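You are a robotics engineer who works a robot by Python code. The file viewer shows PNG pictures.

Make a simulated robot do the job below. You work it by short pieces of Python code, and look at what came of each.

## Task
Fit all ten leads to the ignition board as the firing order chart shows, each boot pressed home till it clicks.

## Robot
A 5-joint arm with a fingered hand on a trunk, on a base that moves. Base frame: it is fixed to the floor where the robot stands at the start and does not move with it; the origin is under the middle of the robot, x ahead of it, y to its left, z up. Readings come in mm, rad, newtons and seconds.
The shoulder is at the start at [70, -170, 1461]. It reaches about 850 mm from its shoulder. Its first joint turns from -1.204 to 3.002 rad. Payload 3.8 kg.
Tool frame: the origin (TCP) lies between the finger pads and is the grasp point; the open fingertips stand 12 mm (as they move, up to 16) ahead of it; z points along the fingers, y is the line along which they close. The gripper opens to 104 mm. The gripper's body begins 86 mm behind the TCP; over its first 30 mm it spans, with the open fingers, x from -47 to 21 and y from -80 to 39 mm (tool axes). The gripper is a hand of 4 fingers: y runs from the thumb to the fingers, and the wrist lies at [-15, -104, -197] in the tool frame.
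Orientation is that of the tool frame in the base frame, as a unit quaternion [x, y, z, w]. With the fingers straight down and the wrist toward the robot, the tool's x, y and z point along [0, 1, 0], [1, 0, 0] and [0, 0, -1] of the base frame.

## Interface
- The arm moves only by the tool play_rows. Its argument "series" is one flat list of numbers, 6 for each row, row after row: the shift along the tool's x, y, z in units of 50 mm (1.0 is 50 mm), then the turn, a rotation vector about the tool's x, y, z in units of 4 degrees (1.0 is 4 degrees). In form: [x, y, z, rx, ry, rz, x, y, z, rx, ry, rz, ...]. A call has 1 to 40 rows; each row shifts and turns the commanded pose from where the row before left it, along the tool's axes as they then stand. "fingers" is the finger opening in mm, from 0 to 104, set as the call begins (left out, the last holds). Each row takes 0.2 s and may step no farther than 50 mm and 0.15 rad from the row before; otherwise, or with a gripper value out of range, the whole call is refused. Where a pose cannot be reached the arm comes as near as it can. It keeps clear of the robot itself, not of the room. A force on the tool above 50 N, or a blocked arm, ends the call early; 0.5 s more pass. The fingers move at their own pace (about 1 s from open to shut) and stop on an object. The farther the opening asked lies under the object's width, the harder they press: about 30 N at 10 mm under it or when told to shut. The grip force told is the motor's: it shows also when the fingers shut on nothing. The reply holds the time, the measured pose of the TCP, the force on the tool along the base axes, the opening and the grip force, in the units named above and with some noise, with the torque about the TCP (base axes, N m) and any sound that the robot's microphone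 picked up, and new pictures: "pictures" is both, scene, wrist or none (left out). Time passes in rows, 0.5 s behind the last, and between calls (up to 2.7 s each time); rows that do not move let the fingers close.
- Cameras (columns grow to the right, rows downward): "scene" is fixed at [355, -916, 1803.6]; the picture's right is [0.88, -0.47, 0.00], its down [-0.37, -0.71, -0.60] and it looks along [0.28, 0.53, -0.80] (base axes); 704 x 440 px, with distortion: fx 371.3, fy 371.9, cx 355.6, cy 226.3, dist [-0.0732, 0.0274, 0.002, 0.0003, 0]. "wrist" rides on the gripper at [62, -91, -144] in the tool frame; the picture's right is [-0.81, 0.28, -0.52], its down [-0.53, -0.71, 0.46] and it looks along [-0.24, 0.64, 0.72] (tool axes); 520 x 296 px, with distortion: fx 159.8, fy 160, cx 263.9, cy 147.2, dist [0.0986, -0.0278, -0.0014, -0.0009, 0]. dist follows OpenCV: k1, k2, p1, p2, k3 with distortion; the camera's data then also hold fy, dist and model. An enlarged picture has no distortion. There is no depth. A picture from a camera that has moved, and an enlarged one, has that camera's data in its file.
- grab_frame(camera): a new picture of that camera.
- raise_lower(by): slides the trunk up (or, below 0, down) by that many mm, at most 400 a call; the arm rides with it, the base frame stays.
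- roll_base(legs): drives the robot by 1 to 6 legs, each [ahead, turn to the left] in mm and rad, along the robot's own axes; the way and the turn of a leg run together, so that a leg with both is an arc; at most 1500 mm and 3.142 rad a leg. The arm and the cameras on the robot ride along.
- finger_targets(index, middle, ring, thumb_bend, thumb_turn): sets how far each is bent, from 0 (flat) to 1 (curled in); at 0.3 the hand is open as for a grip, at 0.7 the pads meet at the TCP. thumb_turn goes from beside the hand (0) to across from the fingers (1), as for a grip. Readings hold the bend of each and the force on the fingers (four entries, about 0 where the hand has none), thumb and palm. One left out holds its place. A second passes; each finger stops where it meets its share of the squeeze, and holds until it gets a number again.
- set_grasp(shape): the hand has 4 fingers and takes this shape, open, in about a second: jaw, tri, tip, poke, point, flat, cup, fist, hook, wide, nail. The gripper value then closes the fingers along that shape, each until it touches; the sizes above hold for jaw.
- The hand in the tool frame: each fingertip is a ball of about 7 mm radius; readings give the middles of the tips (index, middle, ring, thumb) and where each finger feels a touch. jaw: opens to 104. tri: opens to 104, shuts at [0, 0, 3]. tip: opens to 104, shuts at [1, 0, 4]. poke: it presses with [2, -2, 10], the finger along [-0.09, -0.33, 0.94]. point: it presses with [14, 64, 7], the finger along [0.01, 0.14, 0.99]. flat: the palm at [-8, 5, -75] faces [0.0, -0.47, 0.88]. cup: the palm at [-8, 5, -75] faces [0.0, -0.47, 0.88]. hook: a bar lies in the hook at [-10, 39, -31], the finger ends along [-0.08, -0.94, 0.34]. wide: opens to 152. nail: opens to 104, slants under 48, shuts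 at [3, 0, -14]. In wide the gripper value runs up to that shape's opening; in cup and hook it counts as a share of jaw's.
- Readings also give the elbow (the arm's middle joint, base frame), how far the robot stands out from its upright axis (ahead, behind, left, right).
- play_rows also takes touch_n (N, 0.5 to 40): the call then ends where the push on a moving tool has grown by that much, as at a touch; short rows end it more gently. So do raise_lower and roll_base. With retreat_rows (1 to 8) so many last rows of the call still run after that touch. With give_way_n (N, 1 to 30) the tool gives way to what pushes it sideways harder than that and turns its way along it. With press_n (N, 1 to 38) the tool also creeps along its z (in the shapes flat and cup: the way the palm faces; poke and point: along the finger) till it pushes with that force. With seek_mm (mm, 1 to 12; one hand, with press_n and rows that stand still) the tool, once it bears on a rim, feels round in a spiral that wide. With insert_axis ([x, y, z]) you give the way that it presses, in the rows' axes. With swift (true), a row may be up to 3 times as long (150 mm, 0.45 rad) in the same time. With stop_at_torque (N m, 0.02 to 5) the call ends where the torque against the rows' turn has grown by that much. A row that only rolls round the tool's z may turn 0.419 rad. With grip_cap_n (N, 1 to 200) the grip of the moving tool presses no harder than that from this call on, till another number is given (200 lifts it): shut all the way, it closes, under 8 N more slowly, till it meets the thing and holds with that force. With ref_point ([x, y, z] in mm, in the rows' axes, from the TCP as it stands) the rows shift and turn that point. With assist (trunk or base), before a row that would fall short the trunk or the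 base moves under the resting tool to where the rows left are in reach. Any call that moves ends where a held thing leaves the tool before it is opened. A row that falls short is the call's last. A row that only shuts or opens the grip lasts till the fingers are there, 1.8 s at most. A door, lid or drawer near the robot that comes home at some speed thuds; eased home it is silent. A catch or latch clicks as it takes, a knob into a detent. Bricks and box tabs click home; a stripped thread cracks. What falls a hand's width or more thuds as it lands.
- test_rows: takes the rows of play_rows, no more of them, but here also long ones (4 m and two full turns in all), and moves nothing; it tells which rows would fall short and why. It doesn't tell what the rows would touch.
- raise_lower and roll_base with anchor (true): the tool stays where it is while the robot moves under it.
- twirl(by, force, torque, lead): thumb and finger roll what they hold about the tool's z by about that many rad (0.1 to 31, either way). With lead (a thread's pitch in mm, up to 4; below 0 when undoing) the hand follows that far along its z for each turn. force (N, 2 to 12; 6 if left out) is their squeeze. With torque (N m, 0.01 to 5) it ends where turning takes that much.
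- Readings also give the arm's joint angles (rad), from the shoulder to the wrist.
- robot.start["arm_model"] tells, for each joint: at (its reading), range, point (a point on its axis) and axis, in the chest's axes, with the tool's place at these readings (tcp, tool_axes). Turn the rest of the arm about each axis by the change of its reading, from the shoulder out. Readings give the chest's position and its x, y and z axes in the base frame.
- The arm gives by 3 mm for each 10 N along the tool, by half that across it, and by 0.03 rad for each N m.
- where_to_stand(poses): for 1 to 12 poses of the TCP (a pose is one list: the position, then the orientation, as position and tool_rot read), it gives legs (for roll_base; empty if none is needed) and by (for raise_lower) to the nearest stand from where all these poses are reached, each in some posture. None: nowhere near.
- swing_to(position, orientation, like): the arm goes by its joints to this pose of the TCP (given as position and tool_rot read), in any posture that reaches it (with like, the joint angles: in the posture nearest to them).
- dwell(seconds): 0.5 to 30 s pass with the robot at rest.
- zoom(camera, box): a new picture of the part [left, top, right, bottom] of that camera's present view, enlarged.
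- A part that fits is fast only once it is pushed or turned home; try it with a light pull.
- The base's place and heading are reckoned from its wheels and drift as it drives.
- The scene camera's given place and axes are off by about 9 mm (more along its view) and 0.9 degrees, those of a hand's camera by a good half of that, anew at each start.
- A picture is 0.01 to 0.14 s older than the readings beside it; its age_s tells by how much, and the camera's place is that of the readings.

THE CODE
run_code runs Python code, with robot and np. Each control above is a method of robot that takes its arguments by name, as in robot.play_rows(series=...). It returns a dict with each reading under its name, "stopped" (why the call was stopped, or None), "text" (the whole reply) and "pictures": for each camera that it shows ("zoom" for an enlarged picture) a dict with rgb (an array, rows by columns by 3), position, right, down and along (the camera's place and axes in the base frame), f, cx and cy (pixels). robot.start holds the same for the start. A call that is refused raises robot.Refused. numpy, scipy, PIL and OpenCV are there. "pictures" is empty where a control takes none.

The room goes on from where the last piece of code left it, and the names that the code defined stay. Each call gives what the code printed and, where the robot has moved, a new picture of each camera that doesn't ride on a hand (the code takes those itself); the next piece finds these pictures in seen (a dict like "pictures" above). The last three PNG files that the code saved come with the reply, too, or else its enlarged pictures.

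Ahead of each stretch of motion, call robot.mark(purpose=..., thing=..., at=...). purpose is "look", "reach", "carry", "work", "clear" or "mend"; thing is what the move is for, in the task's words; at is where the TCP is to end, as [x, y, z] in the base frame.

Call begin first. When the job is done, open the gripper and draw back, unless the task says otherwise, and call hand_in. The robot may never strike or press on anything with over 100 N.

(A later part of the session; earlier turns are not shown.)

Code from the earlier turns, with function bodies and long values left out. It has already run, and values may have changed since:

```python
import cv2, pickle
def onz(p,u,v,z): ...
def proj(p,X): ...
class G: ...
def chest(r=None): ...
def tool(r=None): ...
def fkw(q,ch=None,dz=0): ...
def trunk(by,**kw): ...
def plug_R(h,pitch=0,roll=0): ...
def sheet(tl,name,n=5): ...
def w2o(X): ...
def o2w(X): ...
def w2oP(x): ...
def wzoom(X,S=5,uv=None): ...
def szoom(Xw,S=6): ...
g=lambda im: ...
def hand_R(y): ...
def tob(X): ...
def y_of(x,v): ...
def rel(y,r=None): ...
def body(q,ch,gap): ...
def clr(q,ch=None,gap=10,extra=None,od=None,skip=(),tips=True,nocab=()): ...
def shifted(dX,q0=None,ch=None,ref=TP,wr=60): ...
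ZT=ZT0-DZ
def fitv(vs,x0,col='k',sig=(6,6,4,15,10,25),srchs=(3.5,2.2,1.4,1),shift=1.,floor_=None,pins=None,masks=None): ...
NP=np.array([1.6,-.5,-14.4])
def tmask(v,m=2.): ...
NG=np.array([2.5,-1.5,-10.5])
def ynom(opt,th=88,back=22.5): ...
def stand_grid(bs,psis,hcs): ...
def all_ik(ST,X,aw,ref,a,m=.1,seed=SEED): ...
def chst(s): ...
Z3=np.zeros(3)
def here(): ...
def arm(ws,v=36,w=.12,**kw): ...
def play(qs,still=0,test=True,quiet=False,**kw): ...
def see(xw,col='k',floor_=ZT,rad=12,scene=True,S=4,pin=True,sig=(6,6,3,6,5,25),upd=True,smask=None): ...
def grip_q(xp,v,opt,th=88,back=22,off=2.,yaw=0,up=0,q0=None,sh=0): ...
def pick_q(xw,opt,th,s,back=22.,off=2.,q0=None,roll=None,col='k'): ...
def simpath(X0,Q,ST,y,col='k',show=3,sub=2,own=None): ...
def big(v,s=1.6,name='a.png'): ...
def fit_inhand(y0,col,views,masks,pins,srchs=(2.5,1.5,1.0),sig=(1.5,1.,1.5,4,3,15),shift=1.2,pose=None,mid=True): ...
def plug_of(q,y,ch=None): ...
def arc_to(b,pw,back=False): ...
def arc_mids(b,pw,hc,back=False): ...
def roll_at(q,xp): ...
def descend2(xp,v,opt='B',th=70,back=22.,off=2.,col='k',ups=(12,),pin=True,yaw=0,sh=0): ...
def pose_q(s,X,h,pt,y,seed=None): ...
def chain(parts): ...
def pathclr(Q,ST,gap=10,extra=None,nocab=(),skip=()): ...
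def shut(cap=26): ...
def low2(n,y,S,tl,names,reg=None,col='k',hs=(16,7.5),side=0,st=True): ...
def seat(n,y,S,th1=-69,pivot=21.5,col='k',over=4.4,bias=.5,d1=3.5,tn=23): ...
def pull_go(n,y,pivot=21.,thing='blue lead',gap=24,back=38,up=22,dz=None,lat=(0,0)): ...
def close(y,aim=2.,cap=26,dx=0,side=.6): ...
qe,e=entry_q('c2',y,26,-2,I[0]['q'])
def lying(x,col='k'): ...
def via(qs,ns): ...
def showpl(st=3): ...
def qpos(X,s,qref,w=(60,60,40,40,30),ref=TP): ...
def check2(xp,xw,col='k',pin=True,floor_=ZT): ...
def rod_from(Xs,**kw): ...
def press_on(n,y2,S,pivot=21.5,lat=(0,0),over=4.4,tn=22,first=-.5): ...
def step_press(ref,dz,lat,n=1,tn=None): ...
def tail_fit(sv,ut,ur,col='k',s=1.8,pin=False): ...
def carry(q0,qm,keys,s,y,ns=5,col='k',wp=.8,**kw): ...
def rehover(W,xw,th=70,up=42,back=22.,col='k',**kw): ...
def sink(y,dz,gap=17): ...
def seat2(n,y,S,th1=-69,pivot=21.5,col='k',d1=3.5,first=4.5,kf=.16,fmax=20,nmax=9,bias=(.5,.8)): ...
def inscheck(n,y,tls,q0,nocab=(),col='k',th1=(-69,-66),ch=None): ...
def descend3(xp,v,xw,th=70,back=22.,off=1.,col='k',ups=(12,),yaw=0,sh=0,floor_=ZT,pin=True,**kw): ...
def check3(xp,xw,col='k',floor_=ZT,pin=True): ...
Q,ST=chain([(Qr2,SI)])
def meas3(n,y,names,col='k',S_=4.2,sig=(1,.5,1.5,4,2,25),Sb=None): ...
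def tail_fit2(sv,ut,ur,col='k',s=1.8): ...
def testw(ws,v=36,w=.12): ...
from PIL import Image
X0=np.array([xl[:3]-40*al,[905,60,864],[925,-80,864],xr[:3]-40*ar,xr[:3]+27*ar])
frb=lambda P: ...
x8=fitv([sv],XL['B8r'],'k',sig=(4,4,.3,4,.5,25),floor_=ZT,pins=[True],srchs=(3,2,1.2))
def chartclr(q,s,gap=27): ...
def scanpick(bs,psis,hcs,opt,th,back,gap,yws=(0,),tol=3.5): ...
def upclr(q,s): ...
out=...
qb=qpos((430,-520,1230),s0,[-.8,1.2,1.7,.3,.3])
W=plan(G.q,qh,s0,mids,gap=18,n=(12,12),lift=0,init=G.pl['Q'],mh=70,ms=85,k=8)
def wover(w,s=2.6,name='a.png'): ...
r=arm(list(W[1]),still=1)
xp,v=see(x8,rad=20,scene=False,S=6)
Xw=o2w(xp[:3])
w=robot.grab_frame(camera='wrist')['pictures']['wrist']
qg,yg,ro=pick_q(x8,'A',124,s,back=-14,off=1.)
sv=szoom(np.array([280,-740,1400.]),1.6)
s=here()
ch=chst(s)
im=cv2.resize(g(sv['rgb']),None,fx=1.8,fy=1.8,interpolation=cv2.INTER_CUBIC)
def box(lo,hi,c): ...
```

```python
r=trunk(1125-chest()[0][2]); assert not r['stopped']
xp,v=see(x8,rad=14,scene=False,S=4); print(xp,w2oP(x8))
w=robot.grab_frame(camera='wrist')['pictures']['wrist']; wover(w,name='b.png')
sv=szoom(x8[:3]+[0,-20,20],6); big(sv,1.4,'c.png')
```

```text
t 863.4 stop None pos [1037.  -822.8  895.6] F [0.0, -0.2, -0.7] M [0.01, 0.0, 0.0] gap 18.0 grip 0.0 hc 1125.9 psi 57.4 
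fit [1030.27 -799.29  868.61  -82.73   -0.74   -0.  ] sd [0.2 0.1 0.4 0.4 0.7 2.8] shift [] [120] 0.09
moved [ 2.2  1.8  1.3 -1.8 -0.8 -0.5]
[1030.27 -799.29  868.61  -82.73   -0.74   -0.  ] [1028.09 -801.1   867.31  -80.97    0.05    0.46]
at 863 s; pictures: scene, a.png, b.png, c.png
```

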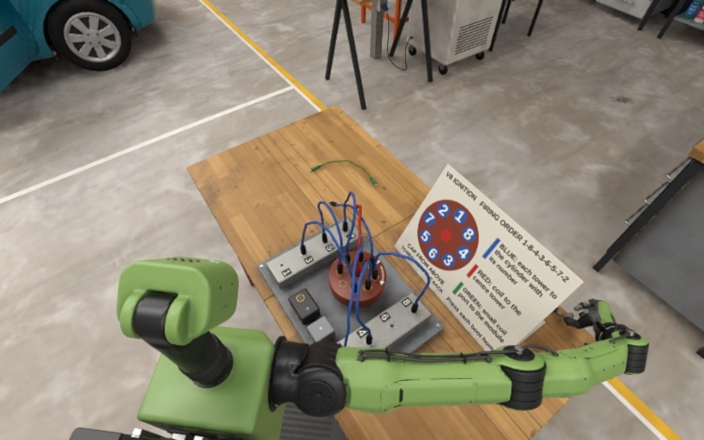

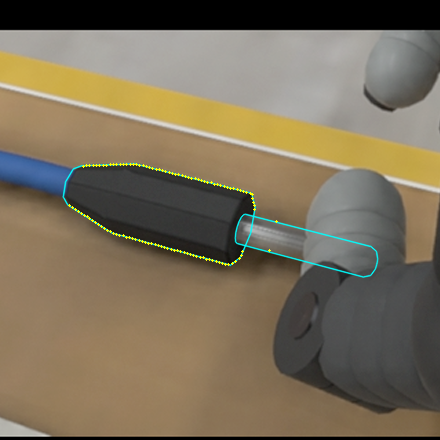

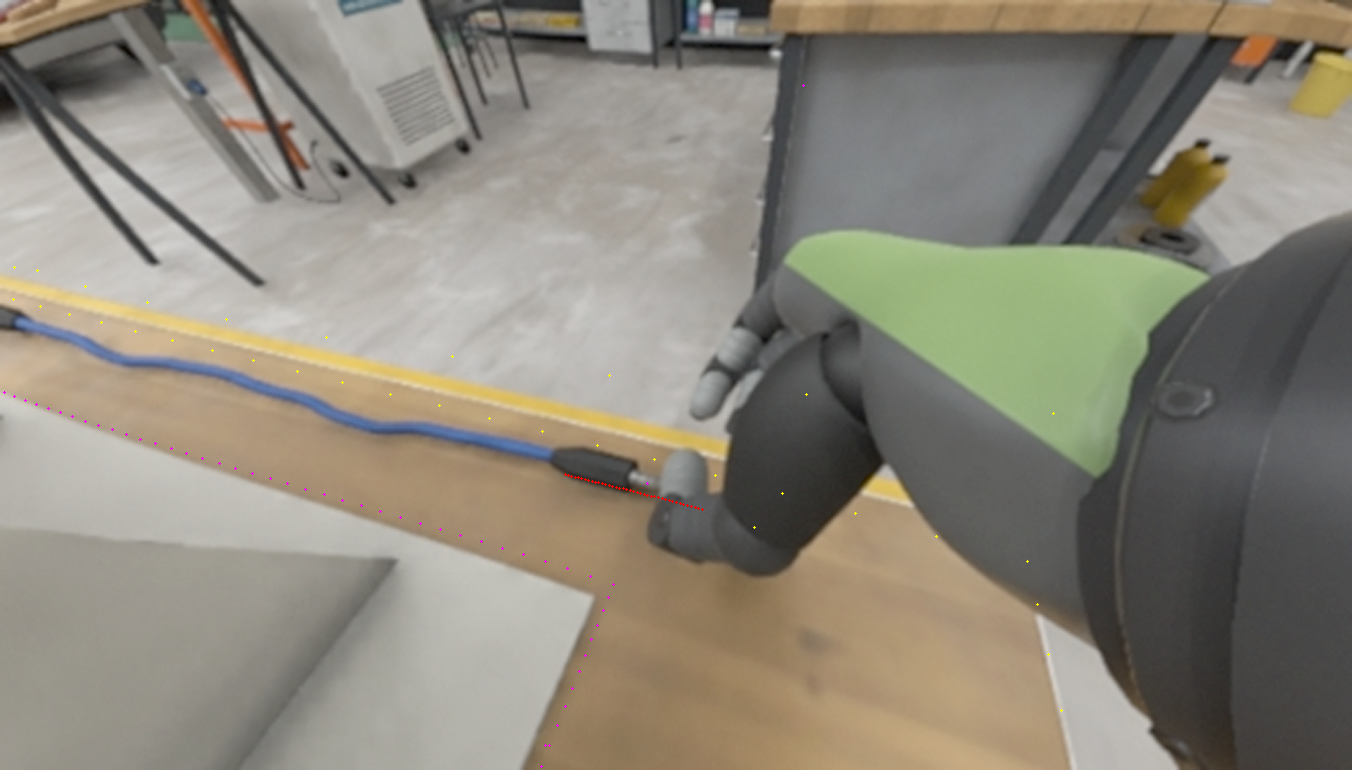

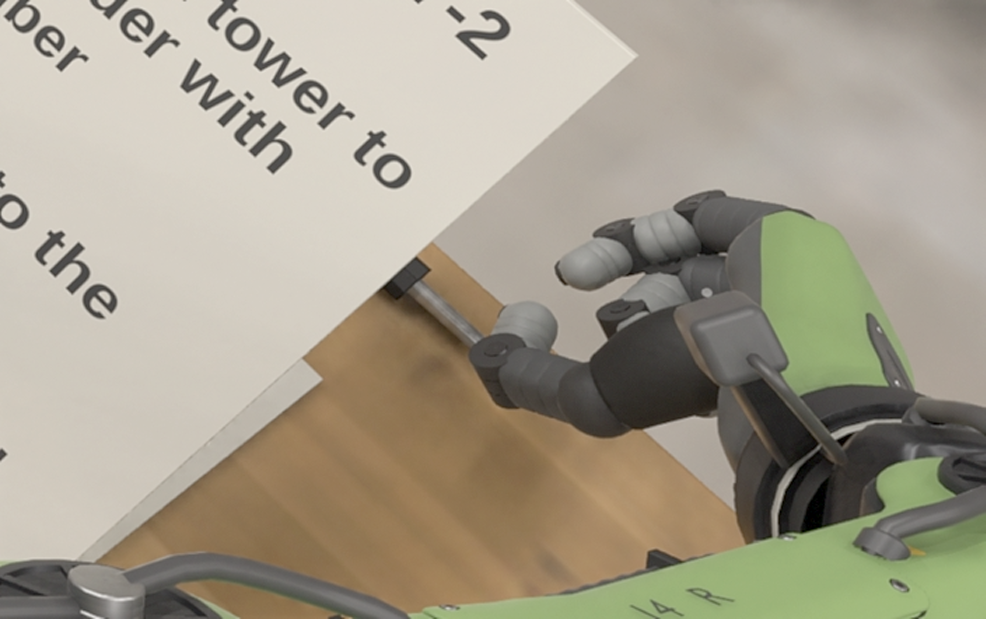

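```python
xp,v=see(x8,rad=8,scene=False,S=4)
G.od[:2]+=(x8[:3]-o2w(xp[:3]))[:2]
vz=wzoom(w2o(frb(np.array([[402,-364,ZT+3]]))[0]),6); big(vz,1.6,'b.png')
for uv in ((321,378),(303,359)): P=onz(sv,uv[0]/1.4,uv[1]/1.4,ZT+3); print('scene foot corner',tob(P).round(1))
print(G.last['fingertips'],NP,NG)
s=here()
for back in (8,12,16,20):
  for th in (118,124,130):
    qg,yg,ro=pick_q(x8,'A',th,s,back=back,off=1.); o=[]
    for gp in (22,10):
        nm,X,r_,p,R=body(qg,chst(s),gp); Xb=tob(X); d=np.maximum(np.maximum(Xb-[402,56,ZT+3.5],np.array([206,-364,800])-Xb),0); df=np.linalg.norm(d,axis=1)-r_; o.append((round(df.min(),1),nm[df.argmin()]))
    print(back,th,round(ro,1),qg.round(2),chartclr(qg,s,22)[2:],o)
```

```text
fit [1030.29 -799.28  868.59  -82.68   -0.72    0.  ] sd [0.2 0.1 0.4 0.4 0.7 2. ] shift [] [120] 0.09
moved [ 2.2  1.8  1.3 -1.7 -0.8 -0.5]
scene foot corner [ 393.8 -370.2  863.1]
scene foot corner [ 394.4 -362.6  863.1]
[[2.6, 15.1, -13.1], [-9.3, -3.9, -46.6], [-24.9, -7.1, -56.3], [3.1, -18.0, -15.5]] [  1.6  -0.5 -14.4] [  2.5  -1.5 -10.5]
8 118 8.5 [-0.93  1.71  0.64  0.81  2.72] (25, 'cam', -2.8, 'idx0') [(np.float64(3.2), 'th1'), (np.float64(5.7), 'th1')]
8 124 4.1 [-0.79  1.62  0.67  0.78  2.64] (22, 'cam', -0.9, 'idx0') [(np.float64(0.5), 'th1'), (np.float64(3.8), 'th1')]
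8 130 -1.0 [-0.64  1.53  0.67  0.78  2.55] (27, 'cam', -1.3, 'th1') [(np.float64(-2.0), 'th1'), (np.float64(2.3), 'th1')]
12 118 9.1 [-0.94  1.72  0.64  0.81  2.73] (26, 'cam', -3.1, 'idx0') [(np.float64(3.5), 'th1'), (np.float64(5.9), 'th1')]
12 124 4.7 [-0.8   1.63  0.68  0.78  2.66] (22, 'cam', -1.2, 'idx0') [(np.float64(0.8), 'th1'), (np.float64(4.0), 'th1')]
12 130 -0.3 [-0.65  1.54  0.69  0.77  2.57] (25, 'cam', -1.4, 'ring2') [(np.float64(-1.8), 'th1'), (np.float64(2.4), 'th1')]
16 118 9.6 [-0.94  1.73  0.65  0.81  2.74] (25, 'fore1', -3.4, 'idx0') [(np.float64(3.8), 'th1'), (np.float64(6.1), 'th1')]
16 124 5.2 [-0.81  1.64  0.69  0.78  2.67] (21, 'cam', -1.5, 'idx0') [(np.float64(1.1), 'th1'), (np.float64(4.1), 'th1')]
16 130 0.3 [-0.66  1.54  0.7   0.77  2.58] (23, 'cam', -1.6, 'ring2') [(np.float64(-1.6), 'th1'), (np.float64(2.4), 'th1')]
20 118 10.1 [-0.95  1.74  0.65  0.82  2.76] (21, 'fore1', -3.6, 'idx0') [(np.float64(4.1), 'th1'), (np.float64(6.2), 'th1')]
20 124 5.8 [-0.82  1.65  0.7   0.77  2.69] (22, 'cam', -1.7, 'idx0') [(np.float64(1.3), 'th1'), (np.float64(4.3), 'th1')]
20 130 0.9 [-0.67  1.55  0.71  0.76  2.6 ] (21, 'cam', -1.8, 'ring2') [(np.float64(-1.4), 'th1'), (np.float64(2.5), 'th1')]
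at 863 s; pictures: a.png, b.png
```

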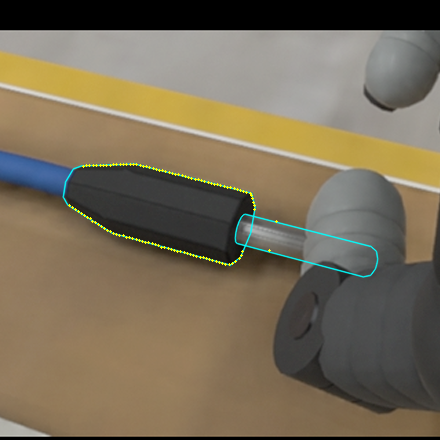

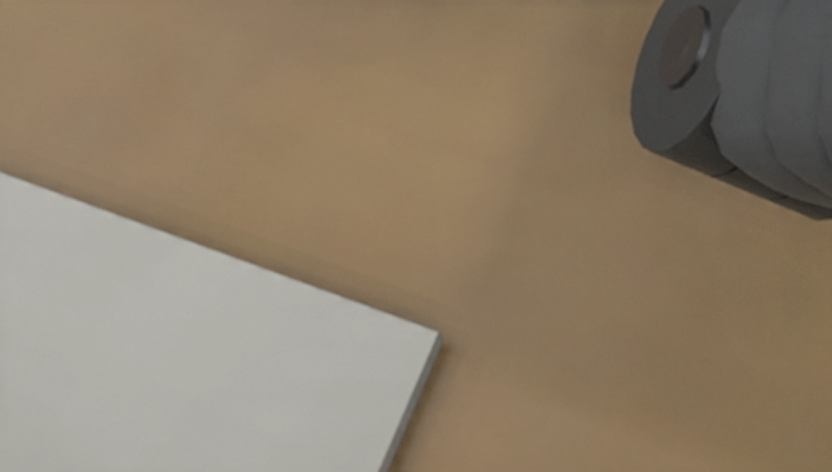

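```python
P=onz(vz,438/1.6,333/1.6,ZT+5); print(tob(o2w(P)).round(1))
qs=[grip_q(xp,v,'A',th=127,back=14,off=1.5,up=u) for u in (26,12,0)]
print(qs[-1].round(2),'roll %.1f'%roll_at(qs[-1],xp),chartclr(qs[-1],here(),24))
r=arm(qs,v=14,still=1,fingers=23); print(r['finger forces'],r['wrist_force'])
p,R=tool(); v2=wzoom(p+R@np.array([0,0,-14]),5.5)
x=fitv([v2],xp,'k',sig=(2,2,.7,2.5,1,25),floor_=ZT+1.3,masks=[tmask(v2)],pins=[True],srchs=(3,2,1.4,.9)); sheet(G.tl,'c.png'); y=y_of(x,v2); print(y); rel(y); G.v=v2
sv=szoom(x8[:3]+[0,0,20],6); big(sv,1.4,'b.png')
```

```text
[ 394.9 -371.2  865.1]
[-0.78  1.62  0.68  0.79  2.7 ] roll 5.6 (-7, 'th1', 23, 'cam', 0.4, 'idx0')
t 865.1 stop None pos [1027.5 -780.5  858.9] F [-0.6, -1.3, 3.7] M [-0.15, -0.09, 0.0] gap 21.9 grip 0.0 hc 1127.2 psi 57.4 {'touch': [None, [-7.4, 2.1, -24.1], [-33.7, 19.5, -30.3], None]}
[0.0, 0.5, 3.0, 0.1, 0.0, 0.0] [-0.6, -1.3, 3.7]
fit [1027.28 -799.62  868.86  -88.91    0.    -11.52] sd [0.1 0.2 0.2 0.3 0.5 0.8] shift [] [78] 0.36
[ -8.57  -3.59 -18.94 125.6   -6.2    0.  ]
   index back 15.4 boot outward by 1.5 side 19.4
   middle back -16.6 boot outward by 21.9 side 1.5
   thumb back 9.3 boot outward by 3.4 side -17.7
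at 866 s; pictures: scene, c.png, b.png
```

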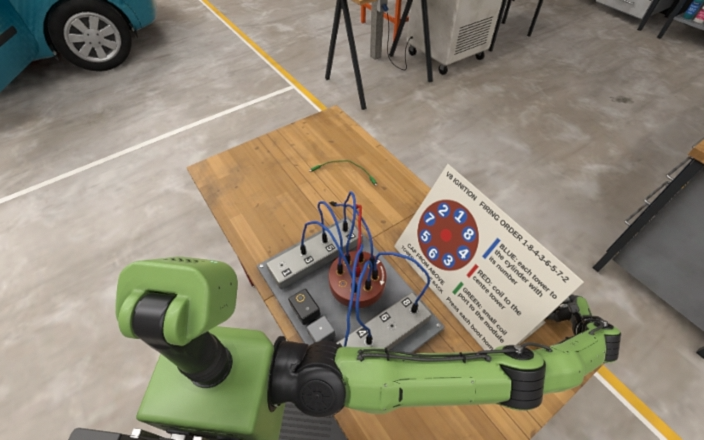

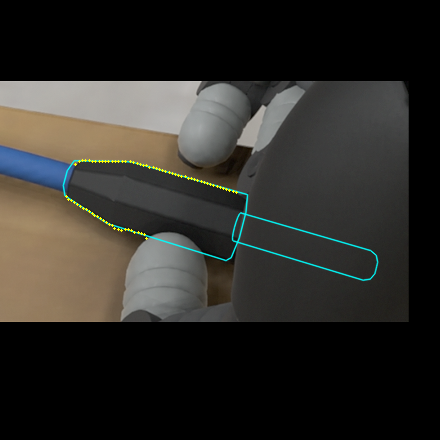

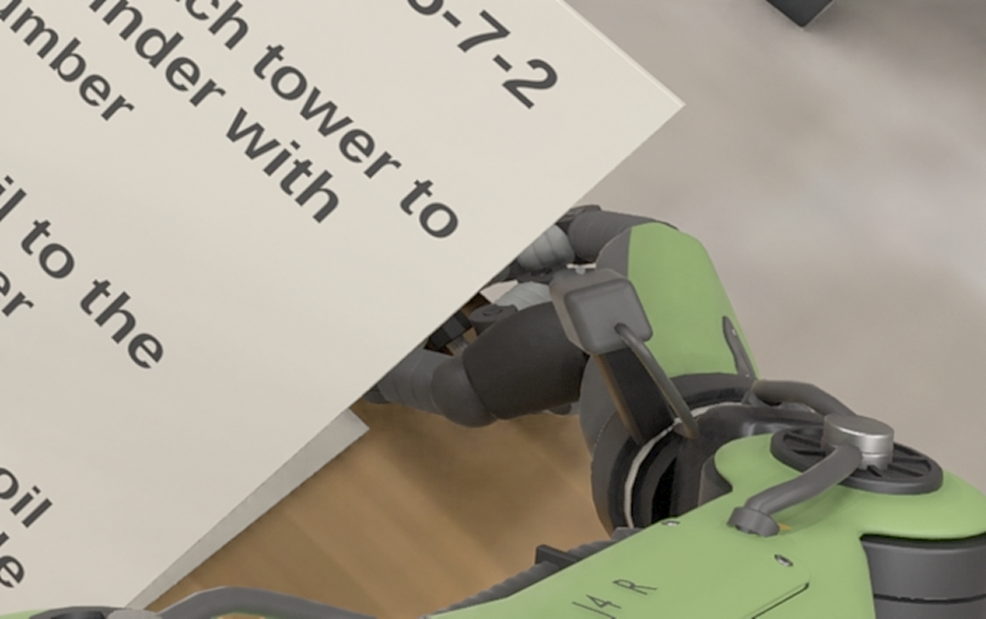

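```python
print(G.last['fingertips'],G.last['bend'])
for th in (118,121,124):
  for yw in (3,7,11,15):
    q_=grip_q(x,v2,'A',th=th,back=14,off=.5,yaw=yw); nm,X,r_,p,R=body(q_,chest(),22); X=np.array([o2w(a) for a in X]); Xb=tob(X); dz=X[:,2]-r_-ZT
    print(th,yw,'roll %.1f'%roll_at(q_,x),q_.round(2),chartclr(q_,here(),22)[2:4],{n:round(float(d),1) for n,d in zip(nm,dz) if n in('idx0','th0','th1','ring2','ring3','mid2')})
```

```text
[[3.1, 17.5, -12.5], [-9.3, -3.9, -46.6], [-24.9, -7.1, -56.3], [2.5, -20.3, -15.2]] [0.72, 0.93, 0.95, 0.5, 1.0]
118 3 roll 15.9 [-1.01  1.76  0.62  0.85  2.89] (19, 'fore1') {'idx0': -6.0, 'mid2': 4.4, 'ring2': 1.9, 'ring3': -4.2, 'th0': 7.4, 'th1': 19.8}
118 7 roll 14.3 [-0.96  1.74  0.64  0.82  2.77] (24, 'fore1') {'idx0': -4.4, 'mid2': 5.9, 'ring2': 3.1, 'ring3': -2.0, 'th0': 5.7, 'th1': 17.5}
118 11 roll 12.0 [-0.9   1.7   0.67  0.8   2.65] (20, 'cam') {'idx0': -2.5, 'mid2': 7.5, 'ring2': 4.6, 'ring3': 0.5, 'th0': 3.6, 'th1': 14.7}
118 15 roll 9.2 [-0.82  1.65  0.68  0.78  2.51] (13, 'cam') {'idx0': -0.2, 'mid2': 9.4, 'ring2': 6.2, 'ring3': 3.5, 'th0': 1.2, 'th1': 11.4}
121 3 roll 14.7 [-0.95  1.73  0.65  0.82  2.87] (27, 'fore1') {'idx0': -5.3, 'mid2': 4.0, 'ring2': 0.4, 'ring3': -5.3, 'th0': 6.7, 'th1': 18.4}
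121 7 roll 12.8 [-0.9   1.69  0.67  0.8   2.74] (23, 'cam') {'idx0': -3.4, 'mid2': 5.6, 'ring2': 1.8, 'ring3': -2.8, 'th0': 4.7, 'th1': 15.8}
121 11 roll 10.3 [-0.82  1.65  0.68  0.78  2.61] (17, 'cam') {'idx0': -1.3, 'mid2': 7.5, 'ring2': 3.5, 'ring3': 0.0, 'th0': 2.4, 'th1': 12.6}
121 15 roll 7.1 [-0.74  1.6   0.69  0.77  2.46] (13, 'cam') {'idx0': 1.3, 'mid2': 9.5, 'ring2': 5.3, 'ring3': 3.4, 'th0': -0.4, 'th1': 8.7}
124 3 roll 13.4 [-0.89  1.69  0.67  0.8   2.84] (27, 'cam') {'idx0': -4.6, 'mid2': 3.6, 'ring2': -1.0, 'ring3': -6.4, 'th0': 5.9, 'th1': 17.0}
124 7 roll 11.2 [-0.83  1.65  0.68  0.78  2.71] (21, 'cam') {'idx0': -2.5, 'mid2': 5.4, 'ring2': 0.6, 'ring3': -3.6, 'th0': 3.7, 'th1': 13.9}
124 11 roll 8.4 [-0.75  1.6   0.69  0.77  2.56] (16, 'cam') {'idx0': 0.0, 'mid2': 7.4, 'ring2': 2.4, 'ring3': -0.4, 'th0': 1.0, 'th1': 10.3}
124 15 roll 4.8 [-0.65  1.54  0.69  0.78  2.39] (16, 'cam') {'idx0': 2.9, 'mid2': 9.7, 'ring2': 4.4, 'ring3': 3.4, 'th0': -2.1, 'th1': 5.8}
at 866 s; pictures: none, as the robot has not moved
```

```python
q_=grip_q(x,v2,'A',th=123,back=15,off=.5,yaw=12); qu=grip_q(x,v2,'A',th=124,back=14.5,off=2.,yaw=6)
r=play([qu,q_],still=2,test=False); print(r['finger forces'],r['mean force'])
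p,R=tool(); v2=wzoom(p+R@np.array([0,0,-14]),5.5)
x=fitv([v2],x,'k',sig=(2,2,.7,4,1,25),floor_=ZT+1.3,masks=[tmask(v2)],pins=[True],srchs=(3,2,1.4,.9)); sheet(G.tl,'c.png'); y=y_of(x,v2); print(y); rel(y); G.v=v2
print([ (tool()[0]+tool()[1]@np.array(f)).round(1) for f in r['fingertips']])
```

```text
Traceback (most recent call last):
  File "code545", line 2, in <module>
    r=play([qu,q_],still=2,test=False); print(r['finger forces'],r['mean force'])
  File "code241", line 19, in play
    r=robot.play_rows(series=rows,**kw)
Refused: row 2 steps farther than a row can; nothing moved
at 866 s; pictures: scene
```

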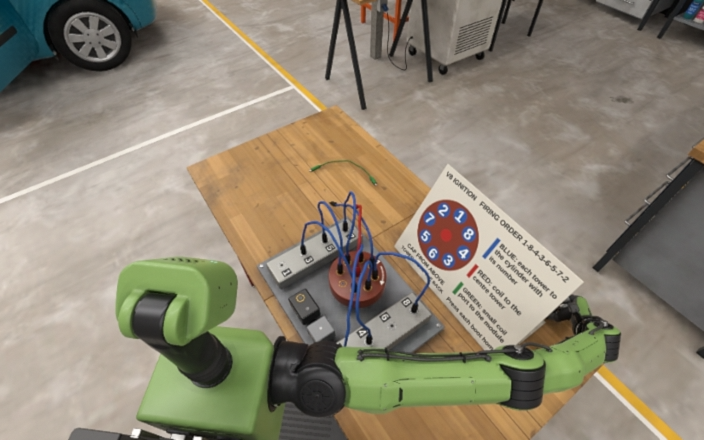

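```python
print(G.q.round(2),qu.round(2),q_.round(2)); 
for q in (G.q,qu,q_): pp,RR=fkw(q); print((pp+RR@NP).round(1),RR[:,0].round(2),RR[:,1].round(2))
qu=grip_q(x,v2,'A',th=124.5,back=14.5,off=1.8,yaw=10); print(qu.round(2))
```

```text
[-0.78  1.62  0.68  0.78  2.69] [-0.85  1.66  0.67  0.79  2.75] [-0.75  1.61  0.7   0.77  2.54]
[1027.1 -787.8  870. ] [-0.04  0.81  0.59] [ 0.99  0.12 -0.09]
[1025.3 -785.6  869.6] [-0.02  0.83  0.56] [ 0.98  0.12 -0.14]
[1025.  -784.3  868.4] [-0.18  0.82  0.55] [ 0.97  0.22 -0.01]
[-0.76  1.61  0.69  0.78  2.6 ]
at 866 s; pictures: none, as the robot has not moved
```

```python
r=arm([qu,q_],v=8,w=.06,still=2); print(r['finger forces'],r['mean force'])
p,R=tool(); v2=wzoom(p+R@np.array([0,0,-14]),5.5)
x=fitv([v2],x,'k',sig=(2,2,.7,4,1,25),floor_=ZT+1.3,masks=[tmask(v2)],pins=[True],srchs=(3,2,1.4,.9)); sheet(G.tl,'c.png'); y=y_of(x,v2); print(y); rel(y); G.v=v2
print([ (tool()[0]+tool()[1]@np.array(f)).round(1) for f in r['fingertips']])
```

```text
t 867.8 stop None pos [1025.1 -779.4  856.8] F [0.6, -2.1, 3.2] M [-0.01, -0.01, 0.05] gap 22.0 grip 0.1 hc 1127.2 psi 57.4 {'mean force': [1.66, -1.71, 2.89], 'touch': [None, [-8.9, -1.7, -25.3], None, [1.4, -13.0, -14.9]]}
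[0.0, 3.6, 0.3, 0.0, 0.3, 0.0] [1.66, -1.71, 2.89]
fit [1025.4  -799.69  868.8   -87.92    0.01    4.83] sd [0.5 1.  0.3 1.6 0.5 7.1] shift [] [17] 2.82
[-10.7   -3.77 -22.83 122.85 -10.79   0.  ]
   index back 20.9 boot outward by -1.2 side 17.4
   middle back -11.7 boot outward by 21.9 side 1.9
   thumb back 11.9 boot outward by 0.7 side -18.7
[array([1043.3, -779.6,  868.7]), array([1029.2, -812.8,  892.4]), array([1029.7, -830.3,  889.7]), array([1006.9, -789.9,  871.2])]
at 868 s; pictures: scene, c.png
```

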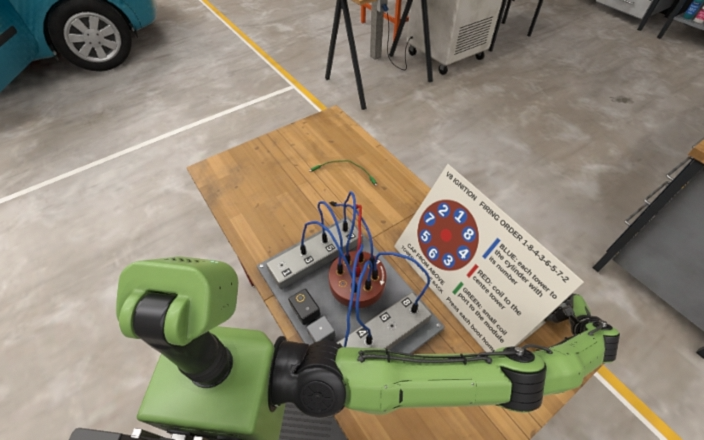

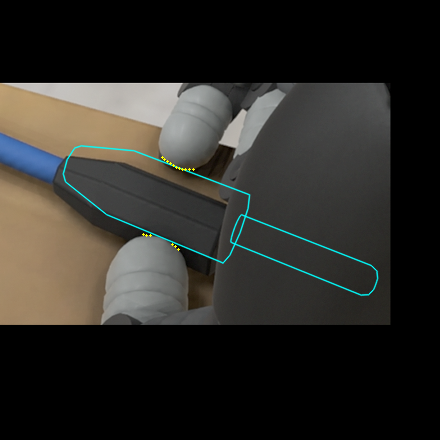

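```python
best=None; m=tmask(v2)
for dx in (-3,-6):
  for dy in (0,4):
    for dh in (-4,4):
        x0=x.copy(); x0[:3]=[1026+dx,-799.6+dy,868.8]; x0[3]=-89+dh; x0[5]=0
        import io,contextlib
        with contextlib.redirect_stdout(io.StringIO()) as f_: x1=fitv([v2],x0,'k',sig=(3,3,.7,5,1,25),floor_=ZT+1.3,masks=[m],pins=[False],srchs=(3,2,1.4,.9))
        s_=f_.getvalue(); n_=int(s_.split('[')[-1].split(']')[0]); rs=float(s_.split()[-1]); sc=n_/(.35+rs)
        if best is None or sc>best[0]: best=(sc,x1,G.tl,s_)
x=best[1]; print(best[3]); sheet(best[2],'c.png'); y=y_of(x,v2); print(y); rel(y); big(v2,1.6,'b.png')
```

```text
fit [1021.17 -798.85  868.76  -88.76    0.18   -2.8 ] sd [0.1 0.2 0.2 0.3 0.5 1.3] shift [] [69] 0.04

[ -9.29  -7.71 -21.77 122.66 -11.62   0.  ]
   index back 20.2 boot outward by -1.1 side 21.1
   middle back -12.6 boot outward by 22.0 side 6.1
   thumb back 10.7 boot outward by 0.8 side -14.7
at 868 s; pictures: c.png, b.png
```

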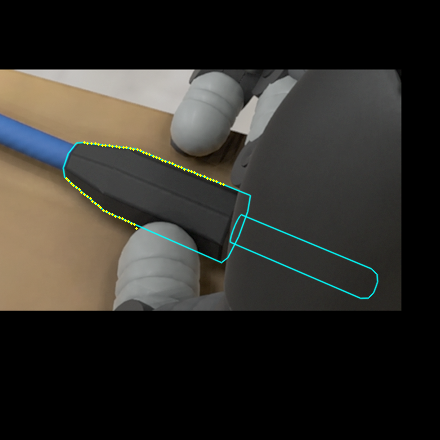

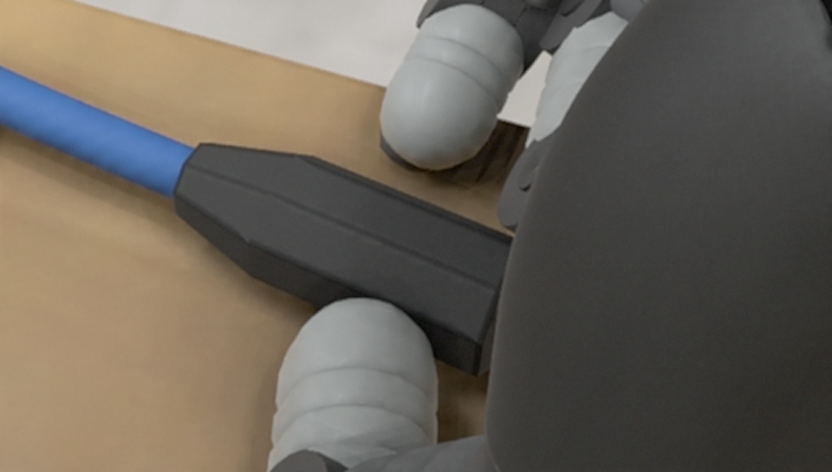

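```python
r=close(y,aim=0.,dx=-.8); print(r['touch'],r['mean force'])
p,R=tool(); v2=wzoom(p+R@np.array([2,0,-14]),5.5); m=tmask(v2); best=None
for dy in (2,5):
  for yw in (-10,-3):
    y1=y.copy(); y1[1]+=dy; y1[4]=yw
    o=fit_inhand(y1,'k',[v2],[m],[False],sig=(3,1.,2,3,5,25),srchs=(3,2,1.4,1,.7)); sc=o[2][0]/(.35+o[3])
    if best is None or sc>best[0]: best=(sc,o,G.tl)
y=best[1][0]; sheet(best[2],'a.png'); print(y.round(1),best[1][2:]); rel(y); big(v2,1.6,'b.png')
```

```text
t 869.3 stop None pos [1023.4 -779.   855.4] F [-0.9, -0.7, 4.5] M [-0.07, -0.05, -0.03] gap 7.9 grip 25.8 hc 1126.7 psi 57.4 {'mean force': [0.64, -1.38, 4.28], 'touch': [[4.1, 6.3, -10.7], None, [-29.2, -5.6, -36.1], [3.1, -8.6, -15.8]]}
   [26.8, 0.0, 0.3, 0.1, 25.7, 0.1] [[3.2, 9.2, -13.0], [-8.9, -4.4, -54.0], [-23.9, -7.5, -60.8], [3.1, -14.0, -15.2]] [0.74, 0.97, 0.99, 0.5, 1.0]
[[4.1, 6.3, -10.7], None, [-29.2, -5.6, -36.1], [3.1, -8.6, -15.8]] [0.64, -1.38, 4.28]
[ -9.3  -3.6 -21.6 121.5  -6.3  -7.5] ([74], 0.07)
   index back 16.5 boot outward by -0.8 side 11.1
   middle back -16.5 boot outward by 27.7 side 1.0
   thumb back 12.7 boot outward by 1.0 side -11.7
at 870 s; pictures: scene, a.png, b.png
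```

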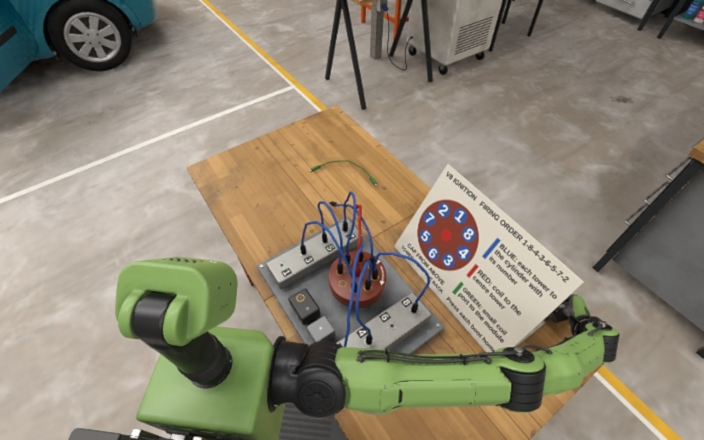

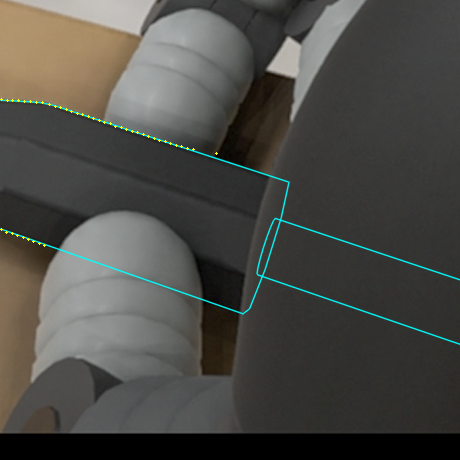

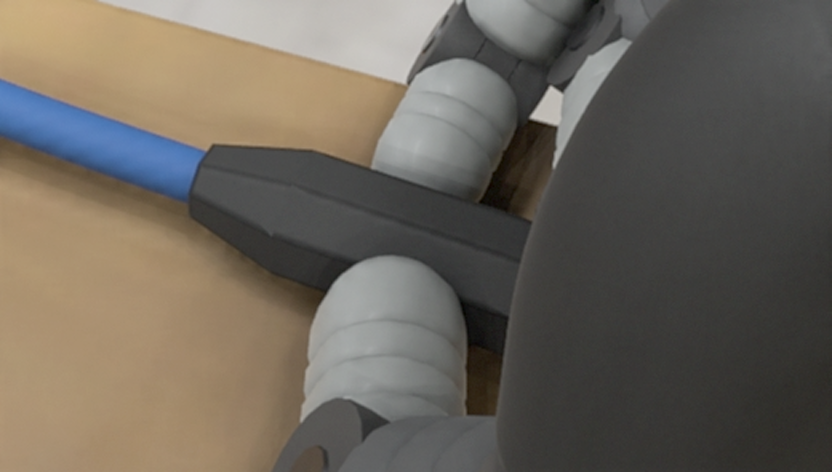

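```python
y8=y.copy(); s0=here(); print(plug_of(G.q,y,chst(s0)).round())
for ps in (57,45,35,25):
    s=np.r_[s0[:2],ps,1479.]
    for X,h,pt in (((490,-855,869),165,0),((490,-870,869),180,0),((500,-890,869),195,0)):
        for q in pose_q(s,X,h,pt,y)[:2]:
            pp,RR=fkw(q,chst(s)); print(ps,h,q.round(2),'tilt %.0f'%np.degrees(np.arcsin(RR[2,1])),clr(q,chst(s),20,od=Z3))
```

```text
[1021. -794.  867.  -84.    2.   -9.]
35 195 [-0.9   0.47  1.62 -0.24  2.65] tilt -44 ((-27.4, 'idx2', 'table'), (213.7, 'th1', '2'))
25 165 [-0.78  0.28  1.63 -0.22  2.89] tilt -61 ((-38.5, 'idx2', 'table'), (190.9, 'th1', '2'))
25 180 [-0.79  0.33  1.7  -0.42  2.6 ] tilt -47 ((-29.2, 'idx2', 'table'), (196.3, 'th1', '2'))
25 195 [-0.78  0.4   1.7  -0.46  2.34] tilt -36 ((-21.4, 'ring3', 'table'), (211.8, 'th1', '2'))
at 870 s; pictures: none, as the robot has not moved
```

```python
ST=stand_grid([s0[:2]],range(-10,91,5),(1200,1270,1340,1410,1479)); a_h=hand_R(y)[:,0]
for X in ((490,-860),(520,-900),(560,-930)):
  for h in (160,180,200,220,240):
    row=[]
    for pt in (0,-20,-35):
        H=all_ik(ST,np.r_[X,900.],plug_R(h,pt)[:,0],y[:3],a_h); c=[]
        for s,L_ in zip(ST,H):
            for q,Rw in L_:
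                if q[1]<0 and q[0]<.4: continue
                nm,Xs,r_,p,R=body(q,chst(s),20); low=900-(Xs[:,2]-r_).min(); cl=clr(q,chst(s),20,od=Z3,skip=('table',))
                if cl[0][0]>15 and cl[1][0]>15: c.append((round(low),int(s[2]),int(s[3]),round(np.degrees(np.arcsin(Rw[2,1])))))
        c.sort(); row.append((pt,len(c),c[0] if c else None))
    print(X,h,row)
```

```text
(490, -860) 160 [(0, 23, (39, 0, 1340, -49)), (-20, 32, (25, 35, 1410, -19)), (-35, 29, (18, 40, 1479, -2))]
(490, -860) 180 [(0, 33, (31, 0, 1340, -36)), (-20, 38, (25, 45, 1410, -19)), (-35, 55, (17, 50, 1410, 0))]
(490, -860) 200 [(0, 36, (23, 0, 1340, -25)), (-20, 47, (27, 25, 1410, -24)), (-35, 59, (21, 55, 1410, -7))]
(490, -860) 220 [(0, 32, (14, 0, 1340, -10)), (-20, 45, (26, 15, 1410, -22)), (-35, 55, (25, 50, 1410, -14))]
(490, -860) 240 [(0, 33, (9, 10, 1410, 0)), (-20, 44, (21, 5, 1340, -12)), (-35, 56, (27, 40, 1410, -18))]
(520, -900) 160 [(0, 30, (13, 90, 1479, 7)), (-20, 37, (15, 40, 1410, -3)), (-35, 33, (17, 35, 1479, 0))]
(520, -900) 180 [(0, 43, (27, 0, 1340, -31)), (-20, 58, (15, 45, 1340, -1)), (-35, 65, (17, 40, 1410, 0))]
(520, -900) 200 [(0, 42, (20, -10, 1340, -20)), (-20, 60, (22, 20, 1340, -15)), (-35, 62, (17, 45, 1340, 1))]
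(520, -900) 220 [(0, 37, (10, -10, 1340, 2)), (-20, 58, (21, 15, 1340, -12)), (-35, 59, (22, 30, 1340, -8))]
(520, -900) 240 [(0, 34, (9, 10, 1410, 1)), (-20, 56, (14, -5, 1340, -1)), (-35, 67, (23, 25, 1340, -10))]
(560, -930) 160 [(0, 36, (11, 80, 1479, 3)), (-20, 48, (13, 35, 1410, 1)), (-35, 44, (17, 30, 1479, 0))]
(560, -930) 180 [(0, 49, (24, 5, 1340, -26)), (-20, 62, (14, 35, 1340, 1)), (-35, 65, (17, 35, 1410, 2))]
(560, -930) 200 [(0, 52, (18, -10, 1340, -17)), (-20, 57, (16, 35, 1340, -4)), (-35, 66, (17, 30, 1340, 0))]
(560, -930) 220 [(0, 45, (9, -5, 1410, 0)), (-20, 53, (18, 10, 1340, -8)), (-35, 66, (18, 35, 1340, -1))]
(560, -930) 240 [(0, 38, (9, 10, 1340, -1)), (-20, 51, (14, 0, 1479, 1)), (-35, 70, (20, 20, 1340, -5))]
at 870 s; pictures: none, as the robot has not moved
```

```python
q0=G.q.copy(); sU=np.r_[s0[:3],1420.]; sL=np.r_[s0[:2],39.,1420.]
qa=shifted(np.array([0,-14,20.])); 
qb=pose_q(s0,(1003,-870,985),-92,-18,y,seed=q0)[0]; print(qa.round(2),qb.round(2),chartclr(qa,s0,10),chartclr(qb,s0,10))
QA_=via([q0,qa,qb],[2,6]); print([chartclr(q,s0,10)[2] for q in QA_]); print([chartclr(qb,np.r_[s0[:3],h],10)[2] for h in range(1130,1420,40)])
print(plug_of(qb,y,chst(sU)).round(),plug_of(qb,y,chst(sL)).round())
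qe=pose_q(sL,(497,-868,882),165,-20,y,seed=[-.8,.4,1.8,-.3,2.6])[0]; print(qe.round(2),clr(qe,chst(sL),20,od=Z3),np.degrees(np.arcsin(fkw(qe,chst(sL))[1][2,1])))
QB_=carry(qb,qe,[((800,-1030,1180),-135,-35),((680,-1005,1050),-160,-35),((560,-925,935),175,-28)],sL,y,ns=5)
for q in QB_[::2]: print(plug_of(q,y,chst(sL))[:5].round(),q.round(2))
Q,ST=chain([(QA_,s0),(qb,s0,sU),(qb,sU,sL),(QB_[1:],sL)])
a_=plug_R(-83,0)[:,0]; X0=np.array([[1016,-754,867],[1003,-640,864],[988,-520,864],[973,-395,867],[964,-328,867]])
G.lying=True; out=simpath(X0,Q,ST,y); print(out[-1][::3].round())
```

```text
Traceback (most recent call last):
  File "code552", line 3, in <module>
    qb=pose_q(s0,(1003,-870,985),-92,-18,y,seed=q0)[0]; print(qa.round(2),qb.round(2),chartclr(qa,s0,10),chartclr(qb,s0,10))
       ~~~~~~~~~~~~~~~~~~~~~~~~~~~~~~~~~~~~~~~~~~~~^^^
IndexError: list index out of range
at 870 s; pictures: none, as the robot has not moved
```

```python
for X,h,pt in (((1020,-830,930),-84,5),((1015,-840,945),-88,5),((1010,-845,960),-90,5),((1015,-830,945),-88,0)):
    L_=pose_q(s0,X,h,pt,y,seed=q0); print(X,[(q.round(2),chartclr(q,s0,10)[2:4]) for q in L_[:1]])
qb=pose_q(s0,(1010,-845,960),-90,5,y,seed=q0)[0]
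QA_=via([q0,qa,qb],[2,6]); print([chartclr(q,s0,10)[2] for q in QA_]); print([chartclr(qb,np.r_[s0[:3],h],10)[2] for h in range(1130,1420,40)])
print(plug_of(qb,y,chst(sU)).round(),plug_of(qb,y,chst(sL)).round())
qe=pose_q(sL,(497,-868,882),165,-20,y,seed=[-.8,.4,1.8,-.3,2.6])[0]; print(qe.round(2),clr(qe,chst(sL),20,od=Z3),np.degrees(np.arcsin(fkw(qe,chst(sL))[1][2,1])))
QB_=carry(qb,qe,[((800,-1030,1170),-135,-15),((680,-1005,1050),-160,-25),((560,-925,935),175,-25)],sL,y,ns=5)
for q in QB_[::2]: print(plug_of(q,y,chst(sL))[:5].round(),q.round(2))
Q,ST=chain([(QA_,s0),(qb,s0,sU),(qb,sU,sL),(QB_[1:],sL)])
X0=np.array([[1016,-754,867],[1003,-640,864],[988,-520,864],[973,-395,867],[964,-328,867]])
G.lying=True; out=simpath(X0,Q,ST,y); print(out[-1][::3].round())
```

```text
(1020, -830, 930) [(array([-0.76,  1.64,  0.44,  1.1 ,  2.65]), (40, 'cam'))]
(1015, -840, 945) [(array([-0.82,  1.68,  0.36,  1.19,  2.78]), (45, 'cam'))]
(1010, -845, 960) []
(1015, -830, 945) []
Traceback (most recent call last):
  File "code553", line 3, in <module>
    qb=pose_q(s0,(1010,-845,960),-90,5,y,seed=q0)[0]
       ~~~~~~~~~~~~~~~~~~~~~~~~~~~~~~~~~~~~~~~~~~^^^
IndexError: list index out of range
at 870 s; pictures: none, as the robot has not moved
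```

```python
qb=pose_q(s0,(1015,-835,935),-87,6,y,seed=q0)[0]
QA_=via([q0,qa,qb],[2,4]); print([chartclr(q,s0,10)[2] for q in QA_]); print([chartclr(qb,np.r_[s0[:3],h],10)[2] for h in range(1130,1420,40)])
sU=np.r_[s0[:3],1450.]; sL=np.r_[s0[:2],39.,1450.]
print(plug_of(qb,y,chst(sU)).round(),plug_of(qb,y,chst(sL)).round())
qe=pose_q(sL,(497,-868,882),165,-20,y,seed=[-.8,.4,1.8,-.3,2.6])[0]; print(qe.round(2),clr(qe,chst(sL),20,od=Z3),np.degrees(np.arcsin(fkw(qe,chst(sL))[1][2,1])))
QB_=carry(qb,qe,[((800,-1030,1160),-135,-10),((680,-1005,1040),-160,-22),((560,-925,930),175,-24)],sL,y,ns=5)
for q in QB_[::2]: print(plug_of(q,y,chst(sL))[:5].round(),q.round(2))
Q,ST=chain([(QA_,s0),(qb,s0,sU),(qb,sU,sL),(QB_[1:],sL)])
X0=np.array([[1016,-754,867],[1003,-640,864],[988,-520,864],[973,-395,867],[964,-328,867]])
G.lying=True; out=simpath(X0,Q,ST,y); print(out[-1][::3].round())
```

```text
[15, 16, 19, 24, 30, 37, 44]
[44, 45, 62, 48, 33, 32, 60, 94]
[1015. -835. 1258.  -87.    6.  -17.] [  931. -1080.  1258.  -105.     6.   -17.]
[-0.77  0.39  2.   -1.42  2.87] ((-3.3, 'idx1', 'table'), (138.9, 'wrist', '2')) -19.671799906477183
cost 44581 hard 17 idx1 @19 soft 64 elbow @1 top 1247 len 674
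[  931. -1080.  1258.  -105.     6.] [-0.79  1.66  0.4   1.15  2.74]
[  887. -1062.  1225.  -106.     8.] [-0.9   1.64  0.45  1.29  2.88]
[  841. -1046.  1191.  -103.     9.] [-0.98  1.62  0.53  1.38  2.88]
[  797. -1034.  1152.  -103.    12.] [-1.02  1.56  0.66  1.38  2.88]
[  758. -1023.  1098.  -108.    13.] [-1.04  1.47  0.82  1.24  2.88]
[  731. -1004.  1017.  -119.    10.] [-1.03  1.34  1.07  0.82  2.88]
[ 705. -979.  939. -136.   -2.] [-1.04  1.21  1.49 -0.05  2.88]
[ 642. -963.  938. -158.  -10.] [-1.02  1.05  1.9  -0.91  2.88]
[ 583. -941.  940. -174.  -13.] [-0.94  0.82  2.06 -1.29  2.85]
[ 537. -908.  916.  175.  -16.] [-0.84  0.59  2.06 -1.41  2.84]
[ 497. -868.  882.  165.  -20.] [-0.77  0.39  2.   -1.42  2.87]
 0.0 plug [1021. -794.  867.  -84.    2.] tail [ 964. -325.  868.] pitch -1 cab (272, 'r') hand 64 idx2 chart 33
 3.0 plug [1021. -815.  898.  -84.    3.] tail [ 967. -349.  868.] pitch -2 cab (285, 'r') hand 64 idx2 chart 33
 6.0 plug [1015. -835.  935.  -87.    6.] tail [ 971. -374.  866.] pitch 1 cab (300, 'r') hand 64 idx2 chart 34
 9.0 plug [1015. -835. 1010.  -87.    6.] tail [ 973. -398.  862.] pitch 11 cab (315, 'r') hand 64 idx2 chart 34
12.0 plug [1015. -835. 1084.  -87.    6.] tail [ 978. -437.  862.] pitch 27 cab (320, '8') hand 64 idx2 chart 34
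15.0 plug [1015. -835. 1159.  -87.    6.] tail [ 987. -503.  862.] pitch 49 cab (317, '8') hand 64 idx2 chart 34
18.0 plug [1015. -835. 1233.  -87.    6.] tail [1002. -633.  867.] pitch 80 cab (322, '8') hand 63 idx2 chart 34
21.0 plug [ 991. -936. 1258.  -94.    6.] tail [1004. -759.  886.] pitch 86 cab (345, '8') hand 63 idx2 chart 22
24.0 plug [  931. -1080.  1258.  -105.     6.] tail [ 977. -909.  886.] pitch 86 cab (403, '8') hand 63 idx2 chart 106
27.0 plug [  864. -1053.  1208.  -104.     8.] tail [ 942. -858.  862.] pitch 82 cab (329, '8') hand 62 idx2 chart 50
30.0 plug [  797. -1034.  1152.  -103.    12.] tail [ 943. -857.  861.] pitch 53 cab (254, '8') hand 62 idx2 chart 9
33.0 plug [  743. -1015.  1061.  -113.    12.] tail [ 945. -856.  861.] pitch 15 cab (206, '8') hand 64 idx2 chart 0
36.0 plug [ 705. -979.  939. -136.   -2.] tail [1106. -789.  868.] pitch -2 cab (291, '8') hand 63 idx2 chart 0
39.0 plug [ 610. -954.  943. -167.  -11.] tail [1044. -797.  868.] pitch -1 cab (302, '8') hand 64 idx2 chart 18
42.0 plug [ 537. -908.  916.  175.  -16.] tail [ 992. -824.  868.] pitch -2 cab (274, '4') hand 65 idx2 chart 23
44.0 plug [ 497. -868.  882.  165.  -20.] tail [ 960. -839.  868.] pitch -1 cab (247, '4') hand 65 idx2 chart 34
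[[ 533. -878.  868.]
 [ 582. -887.  863.]
 [ 631. -889.  863.]
 [ 681. -888.  864.]
 [ 731. -883.  864.]
 [ 780. -876.  864.]
 [ 829. -867.  864.]
 [ 878. -857.  866.]
 [ 933. -845.  867.]]
at 870 s; pictures: none, as the robot has not moved
```

```python
def cands(s,X,seed,hs=range(-200,-89,10),pts=range(-70,11,10),m5=2.8):
    out=[]
    for h in hs:
        for pt in pts:
            for q in pose_q(s,X,h,pt,y,seed=seed)[:1]:
                if 0<q[4]<m5 and q[0]>-1.05: out.append((h,pt,q))
    return out
for ps in (40,34):
  sL=np.r_[s0[:2],ps,1460.]; print('psi',ps)
  for X in ((820,-1000,1230),(690,-985,1150),(570,-960,1040),(470,-925,892)):
    c=cands(sL,X,qb); d={}
    for h,pt,q in c: d.setdefault(pt,[]).append(h)
    print('  ',X,{pt:(min(v_),max(v_)) for pt,v_ in sorted(d.items())})
```

```text
psi 40
   (820, -1000, 1230) {}
   (690, -985, 1150) {}
   (570, -960, 1040) {-70: (-120, -110), -40: (-160, -160), -30: (-170, -170)}
   (470, -925, 892) {-60: (-150, -120), -50: (-180, -90), -40: (-200, -90), -30: (-200, -130), -20: (-170, -170)}
psi 34
   (820, -1000, 1230) {-70: (-200, -200), -60: (-200, -190), -50: (-180, -90), -40: (-170, -170), -30: (-170, -170), -20: (-170, -170), -10: (-170, -170), 0: (-170, -170), 10: (-170, -170)}
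   (690, -985, 1150) {}
   (570, -960, 1040) {-40: (-140, -140), -30: (-170, -150), -20: (-170, -170)}
   (470, -925, 892) {-50: (-170, -110), -40: (-200, -100), -30: (-200, -90), -20: (-190, -110), 10: (-160, -90)}
at 870 s; pictures: none, as the robot has not moved
```

```python
ST=stand_grid([s0[:2]],range(10,91,3),(1160,1220,1280,1340,1400,1460))
for u,v_ in ((220,-450),(260,-460),(300,-460),(340,-460),(300,-490),(340,-490),(380,-470)):
    P=frb(np.array([u,v_,ZT+7.2]))[0]; row=[]
    for h in (-25,-10,5,20,35,50,65):
        a_=plug_R(h,0); c=[]
        for th in (64,76):
          yy=ynom('B',th); H=all_ik(ST,P,a_[:,0],yy[:3],hand_R(yy)[:,0])
          for s,L_ in zip(ST,H):
            for q,Rw in L_:
                ro=np.degrees(np.arctan2(-Rw[:,2]@a_[:,1],-Rw[:,2]@a_[:,2]))
                if abs(ro)<4 and not(q[1]<-.05 and q[0]<.4):
                    hh=clr(q,chst(s),27,od=Z3,skip=('table',))
                    if hh[0][0]>10 and hh[1][0]>10: c.append((int(s[2]),int(s[3])))
        if c: row.append('h%d:%d ψ%d-%d'%(h,len(c),min(a for a,_ in c),max(a for a,_ in c)))
    print('  ',(u,v_),P[:2].round(),row)
ST=stand_grid([s0[:2]],range(10,50,6),(1250,1320,1390,1460)); a_h=hand_R(y)[:,0]; cnt=np.zeros((len(ST),4),int)
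for j,X in enumerate(((800,-990,1230),(680,-970,1140),(560,-955,1030),(465,-945,890))):
    for h in (-170,-155,-140,-125):
        for pt in ((-60,-40,-20,0) if j<3 else (-35,-20)):
            H=all_ik(ST,np.array(X,float),plug_R(h,pt)[:,0],y[:3],a_h); cnt[:,j]+=[any(0<q[4]<2.85 and q[0]>-1.06 for q,_ in L_) for L_ in H]
for s,c in zip(ST,cnt):
    if c.min()>0: print(s[2:],c)
```

```text
Traceback (most recent call last):
  File "code556", line 3, in <module>
    P=frb(np.array([u,v_,ZT+7.2]))[0]; row=[]
      ~~~^^^^^^^^^^^^^^^^^^^^^^^^^
  File "code520", line 3, in <lambda>
    frb=lambda P:np.c_[(np.linalg.inv(Mb)@(np.atleast_2d(P)[:,:2]-o[:2]).T).T,np.atleast_2d(P)[:,2]]
                                           ~~~~~~~~~~~~~~~~~~~~~~^~~~~~
ValueError: setting an array element with a sequence. The requested array has an inhomogeneous shape after 1 dimensions. The detected shape was (2,) + inhomogeneous part.
at 870 s; pictures: none, as the robot has not moved
```

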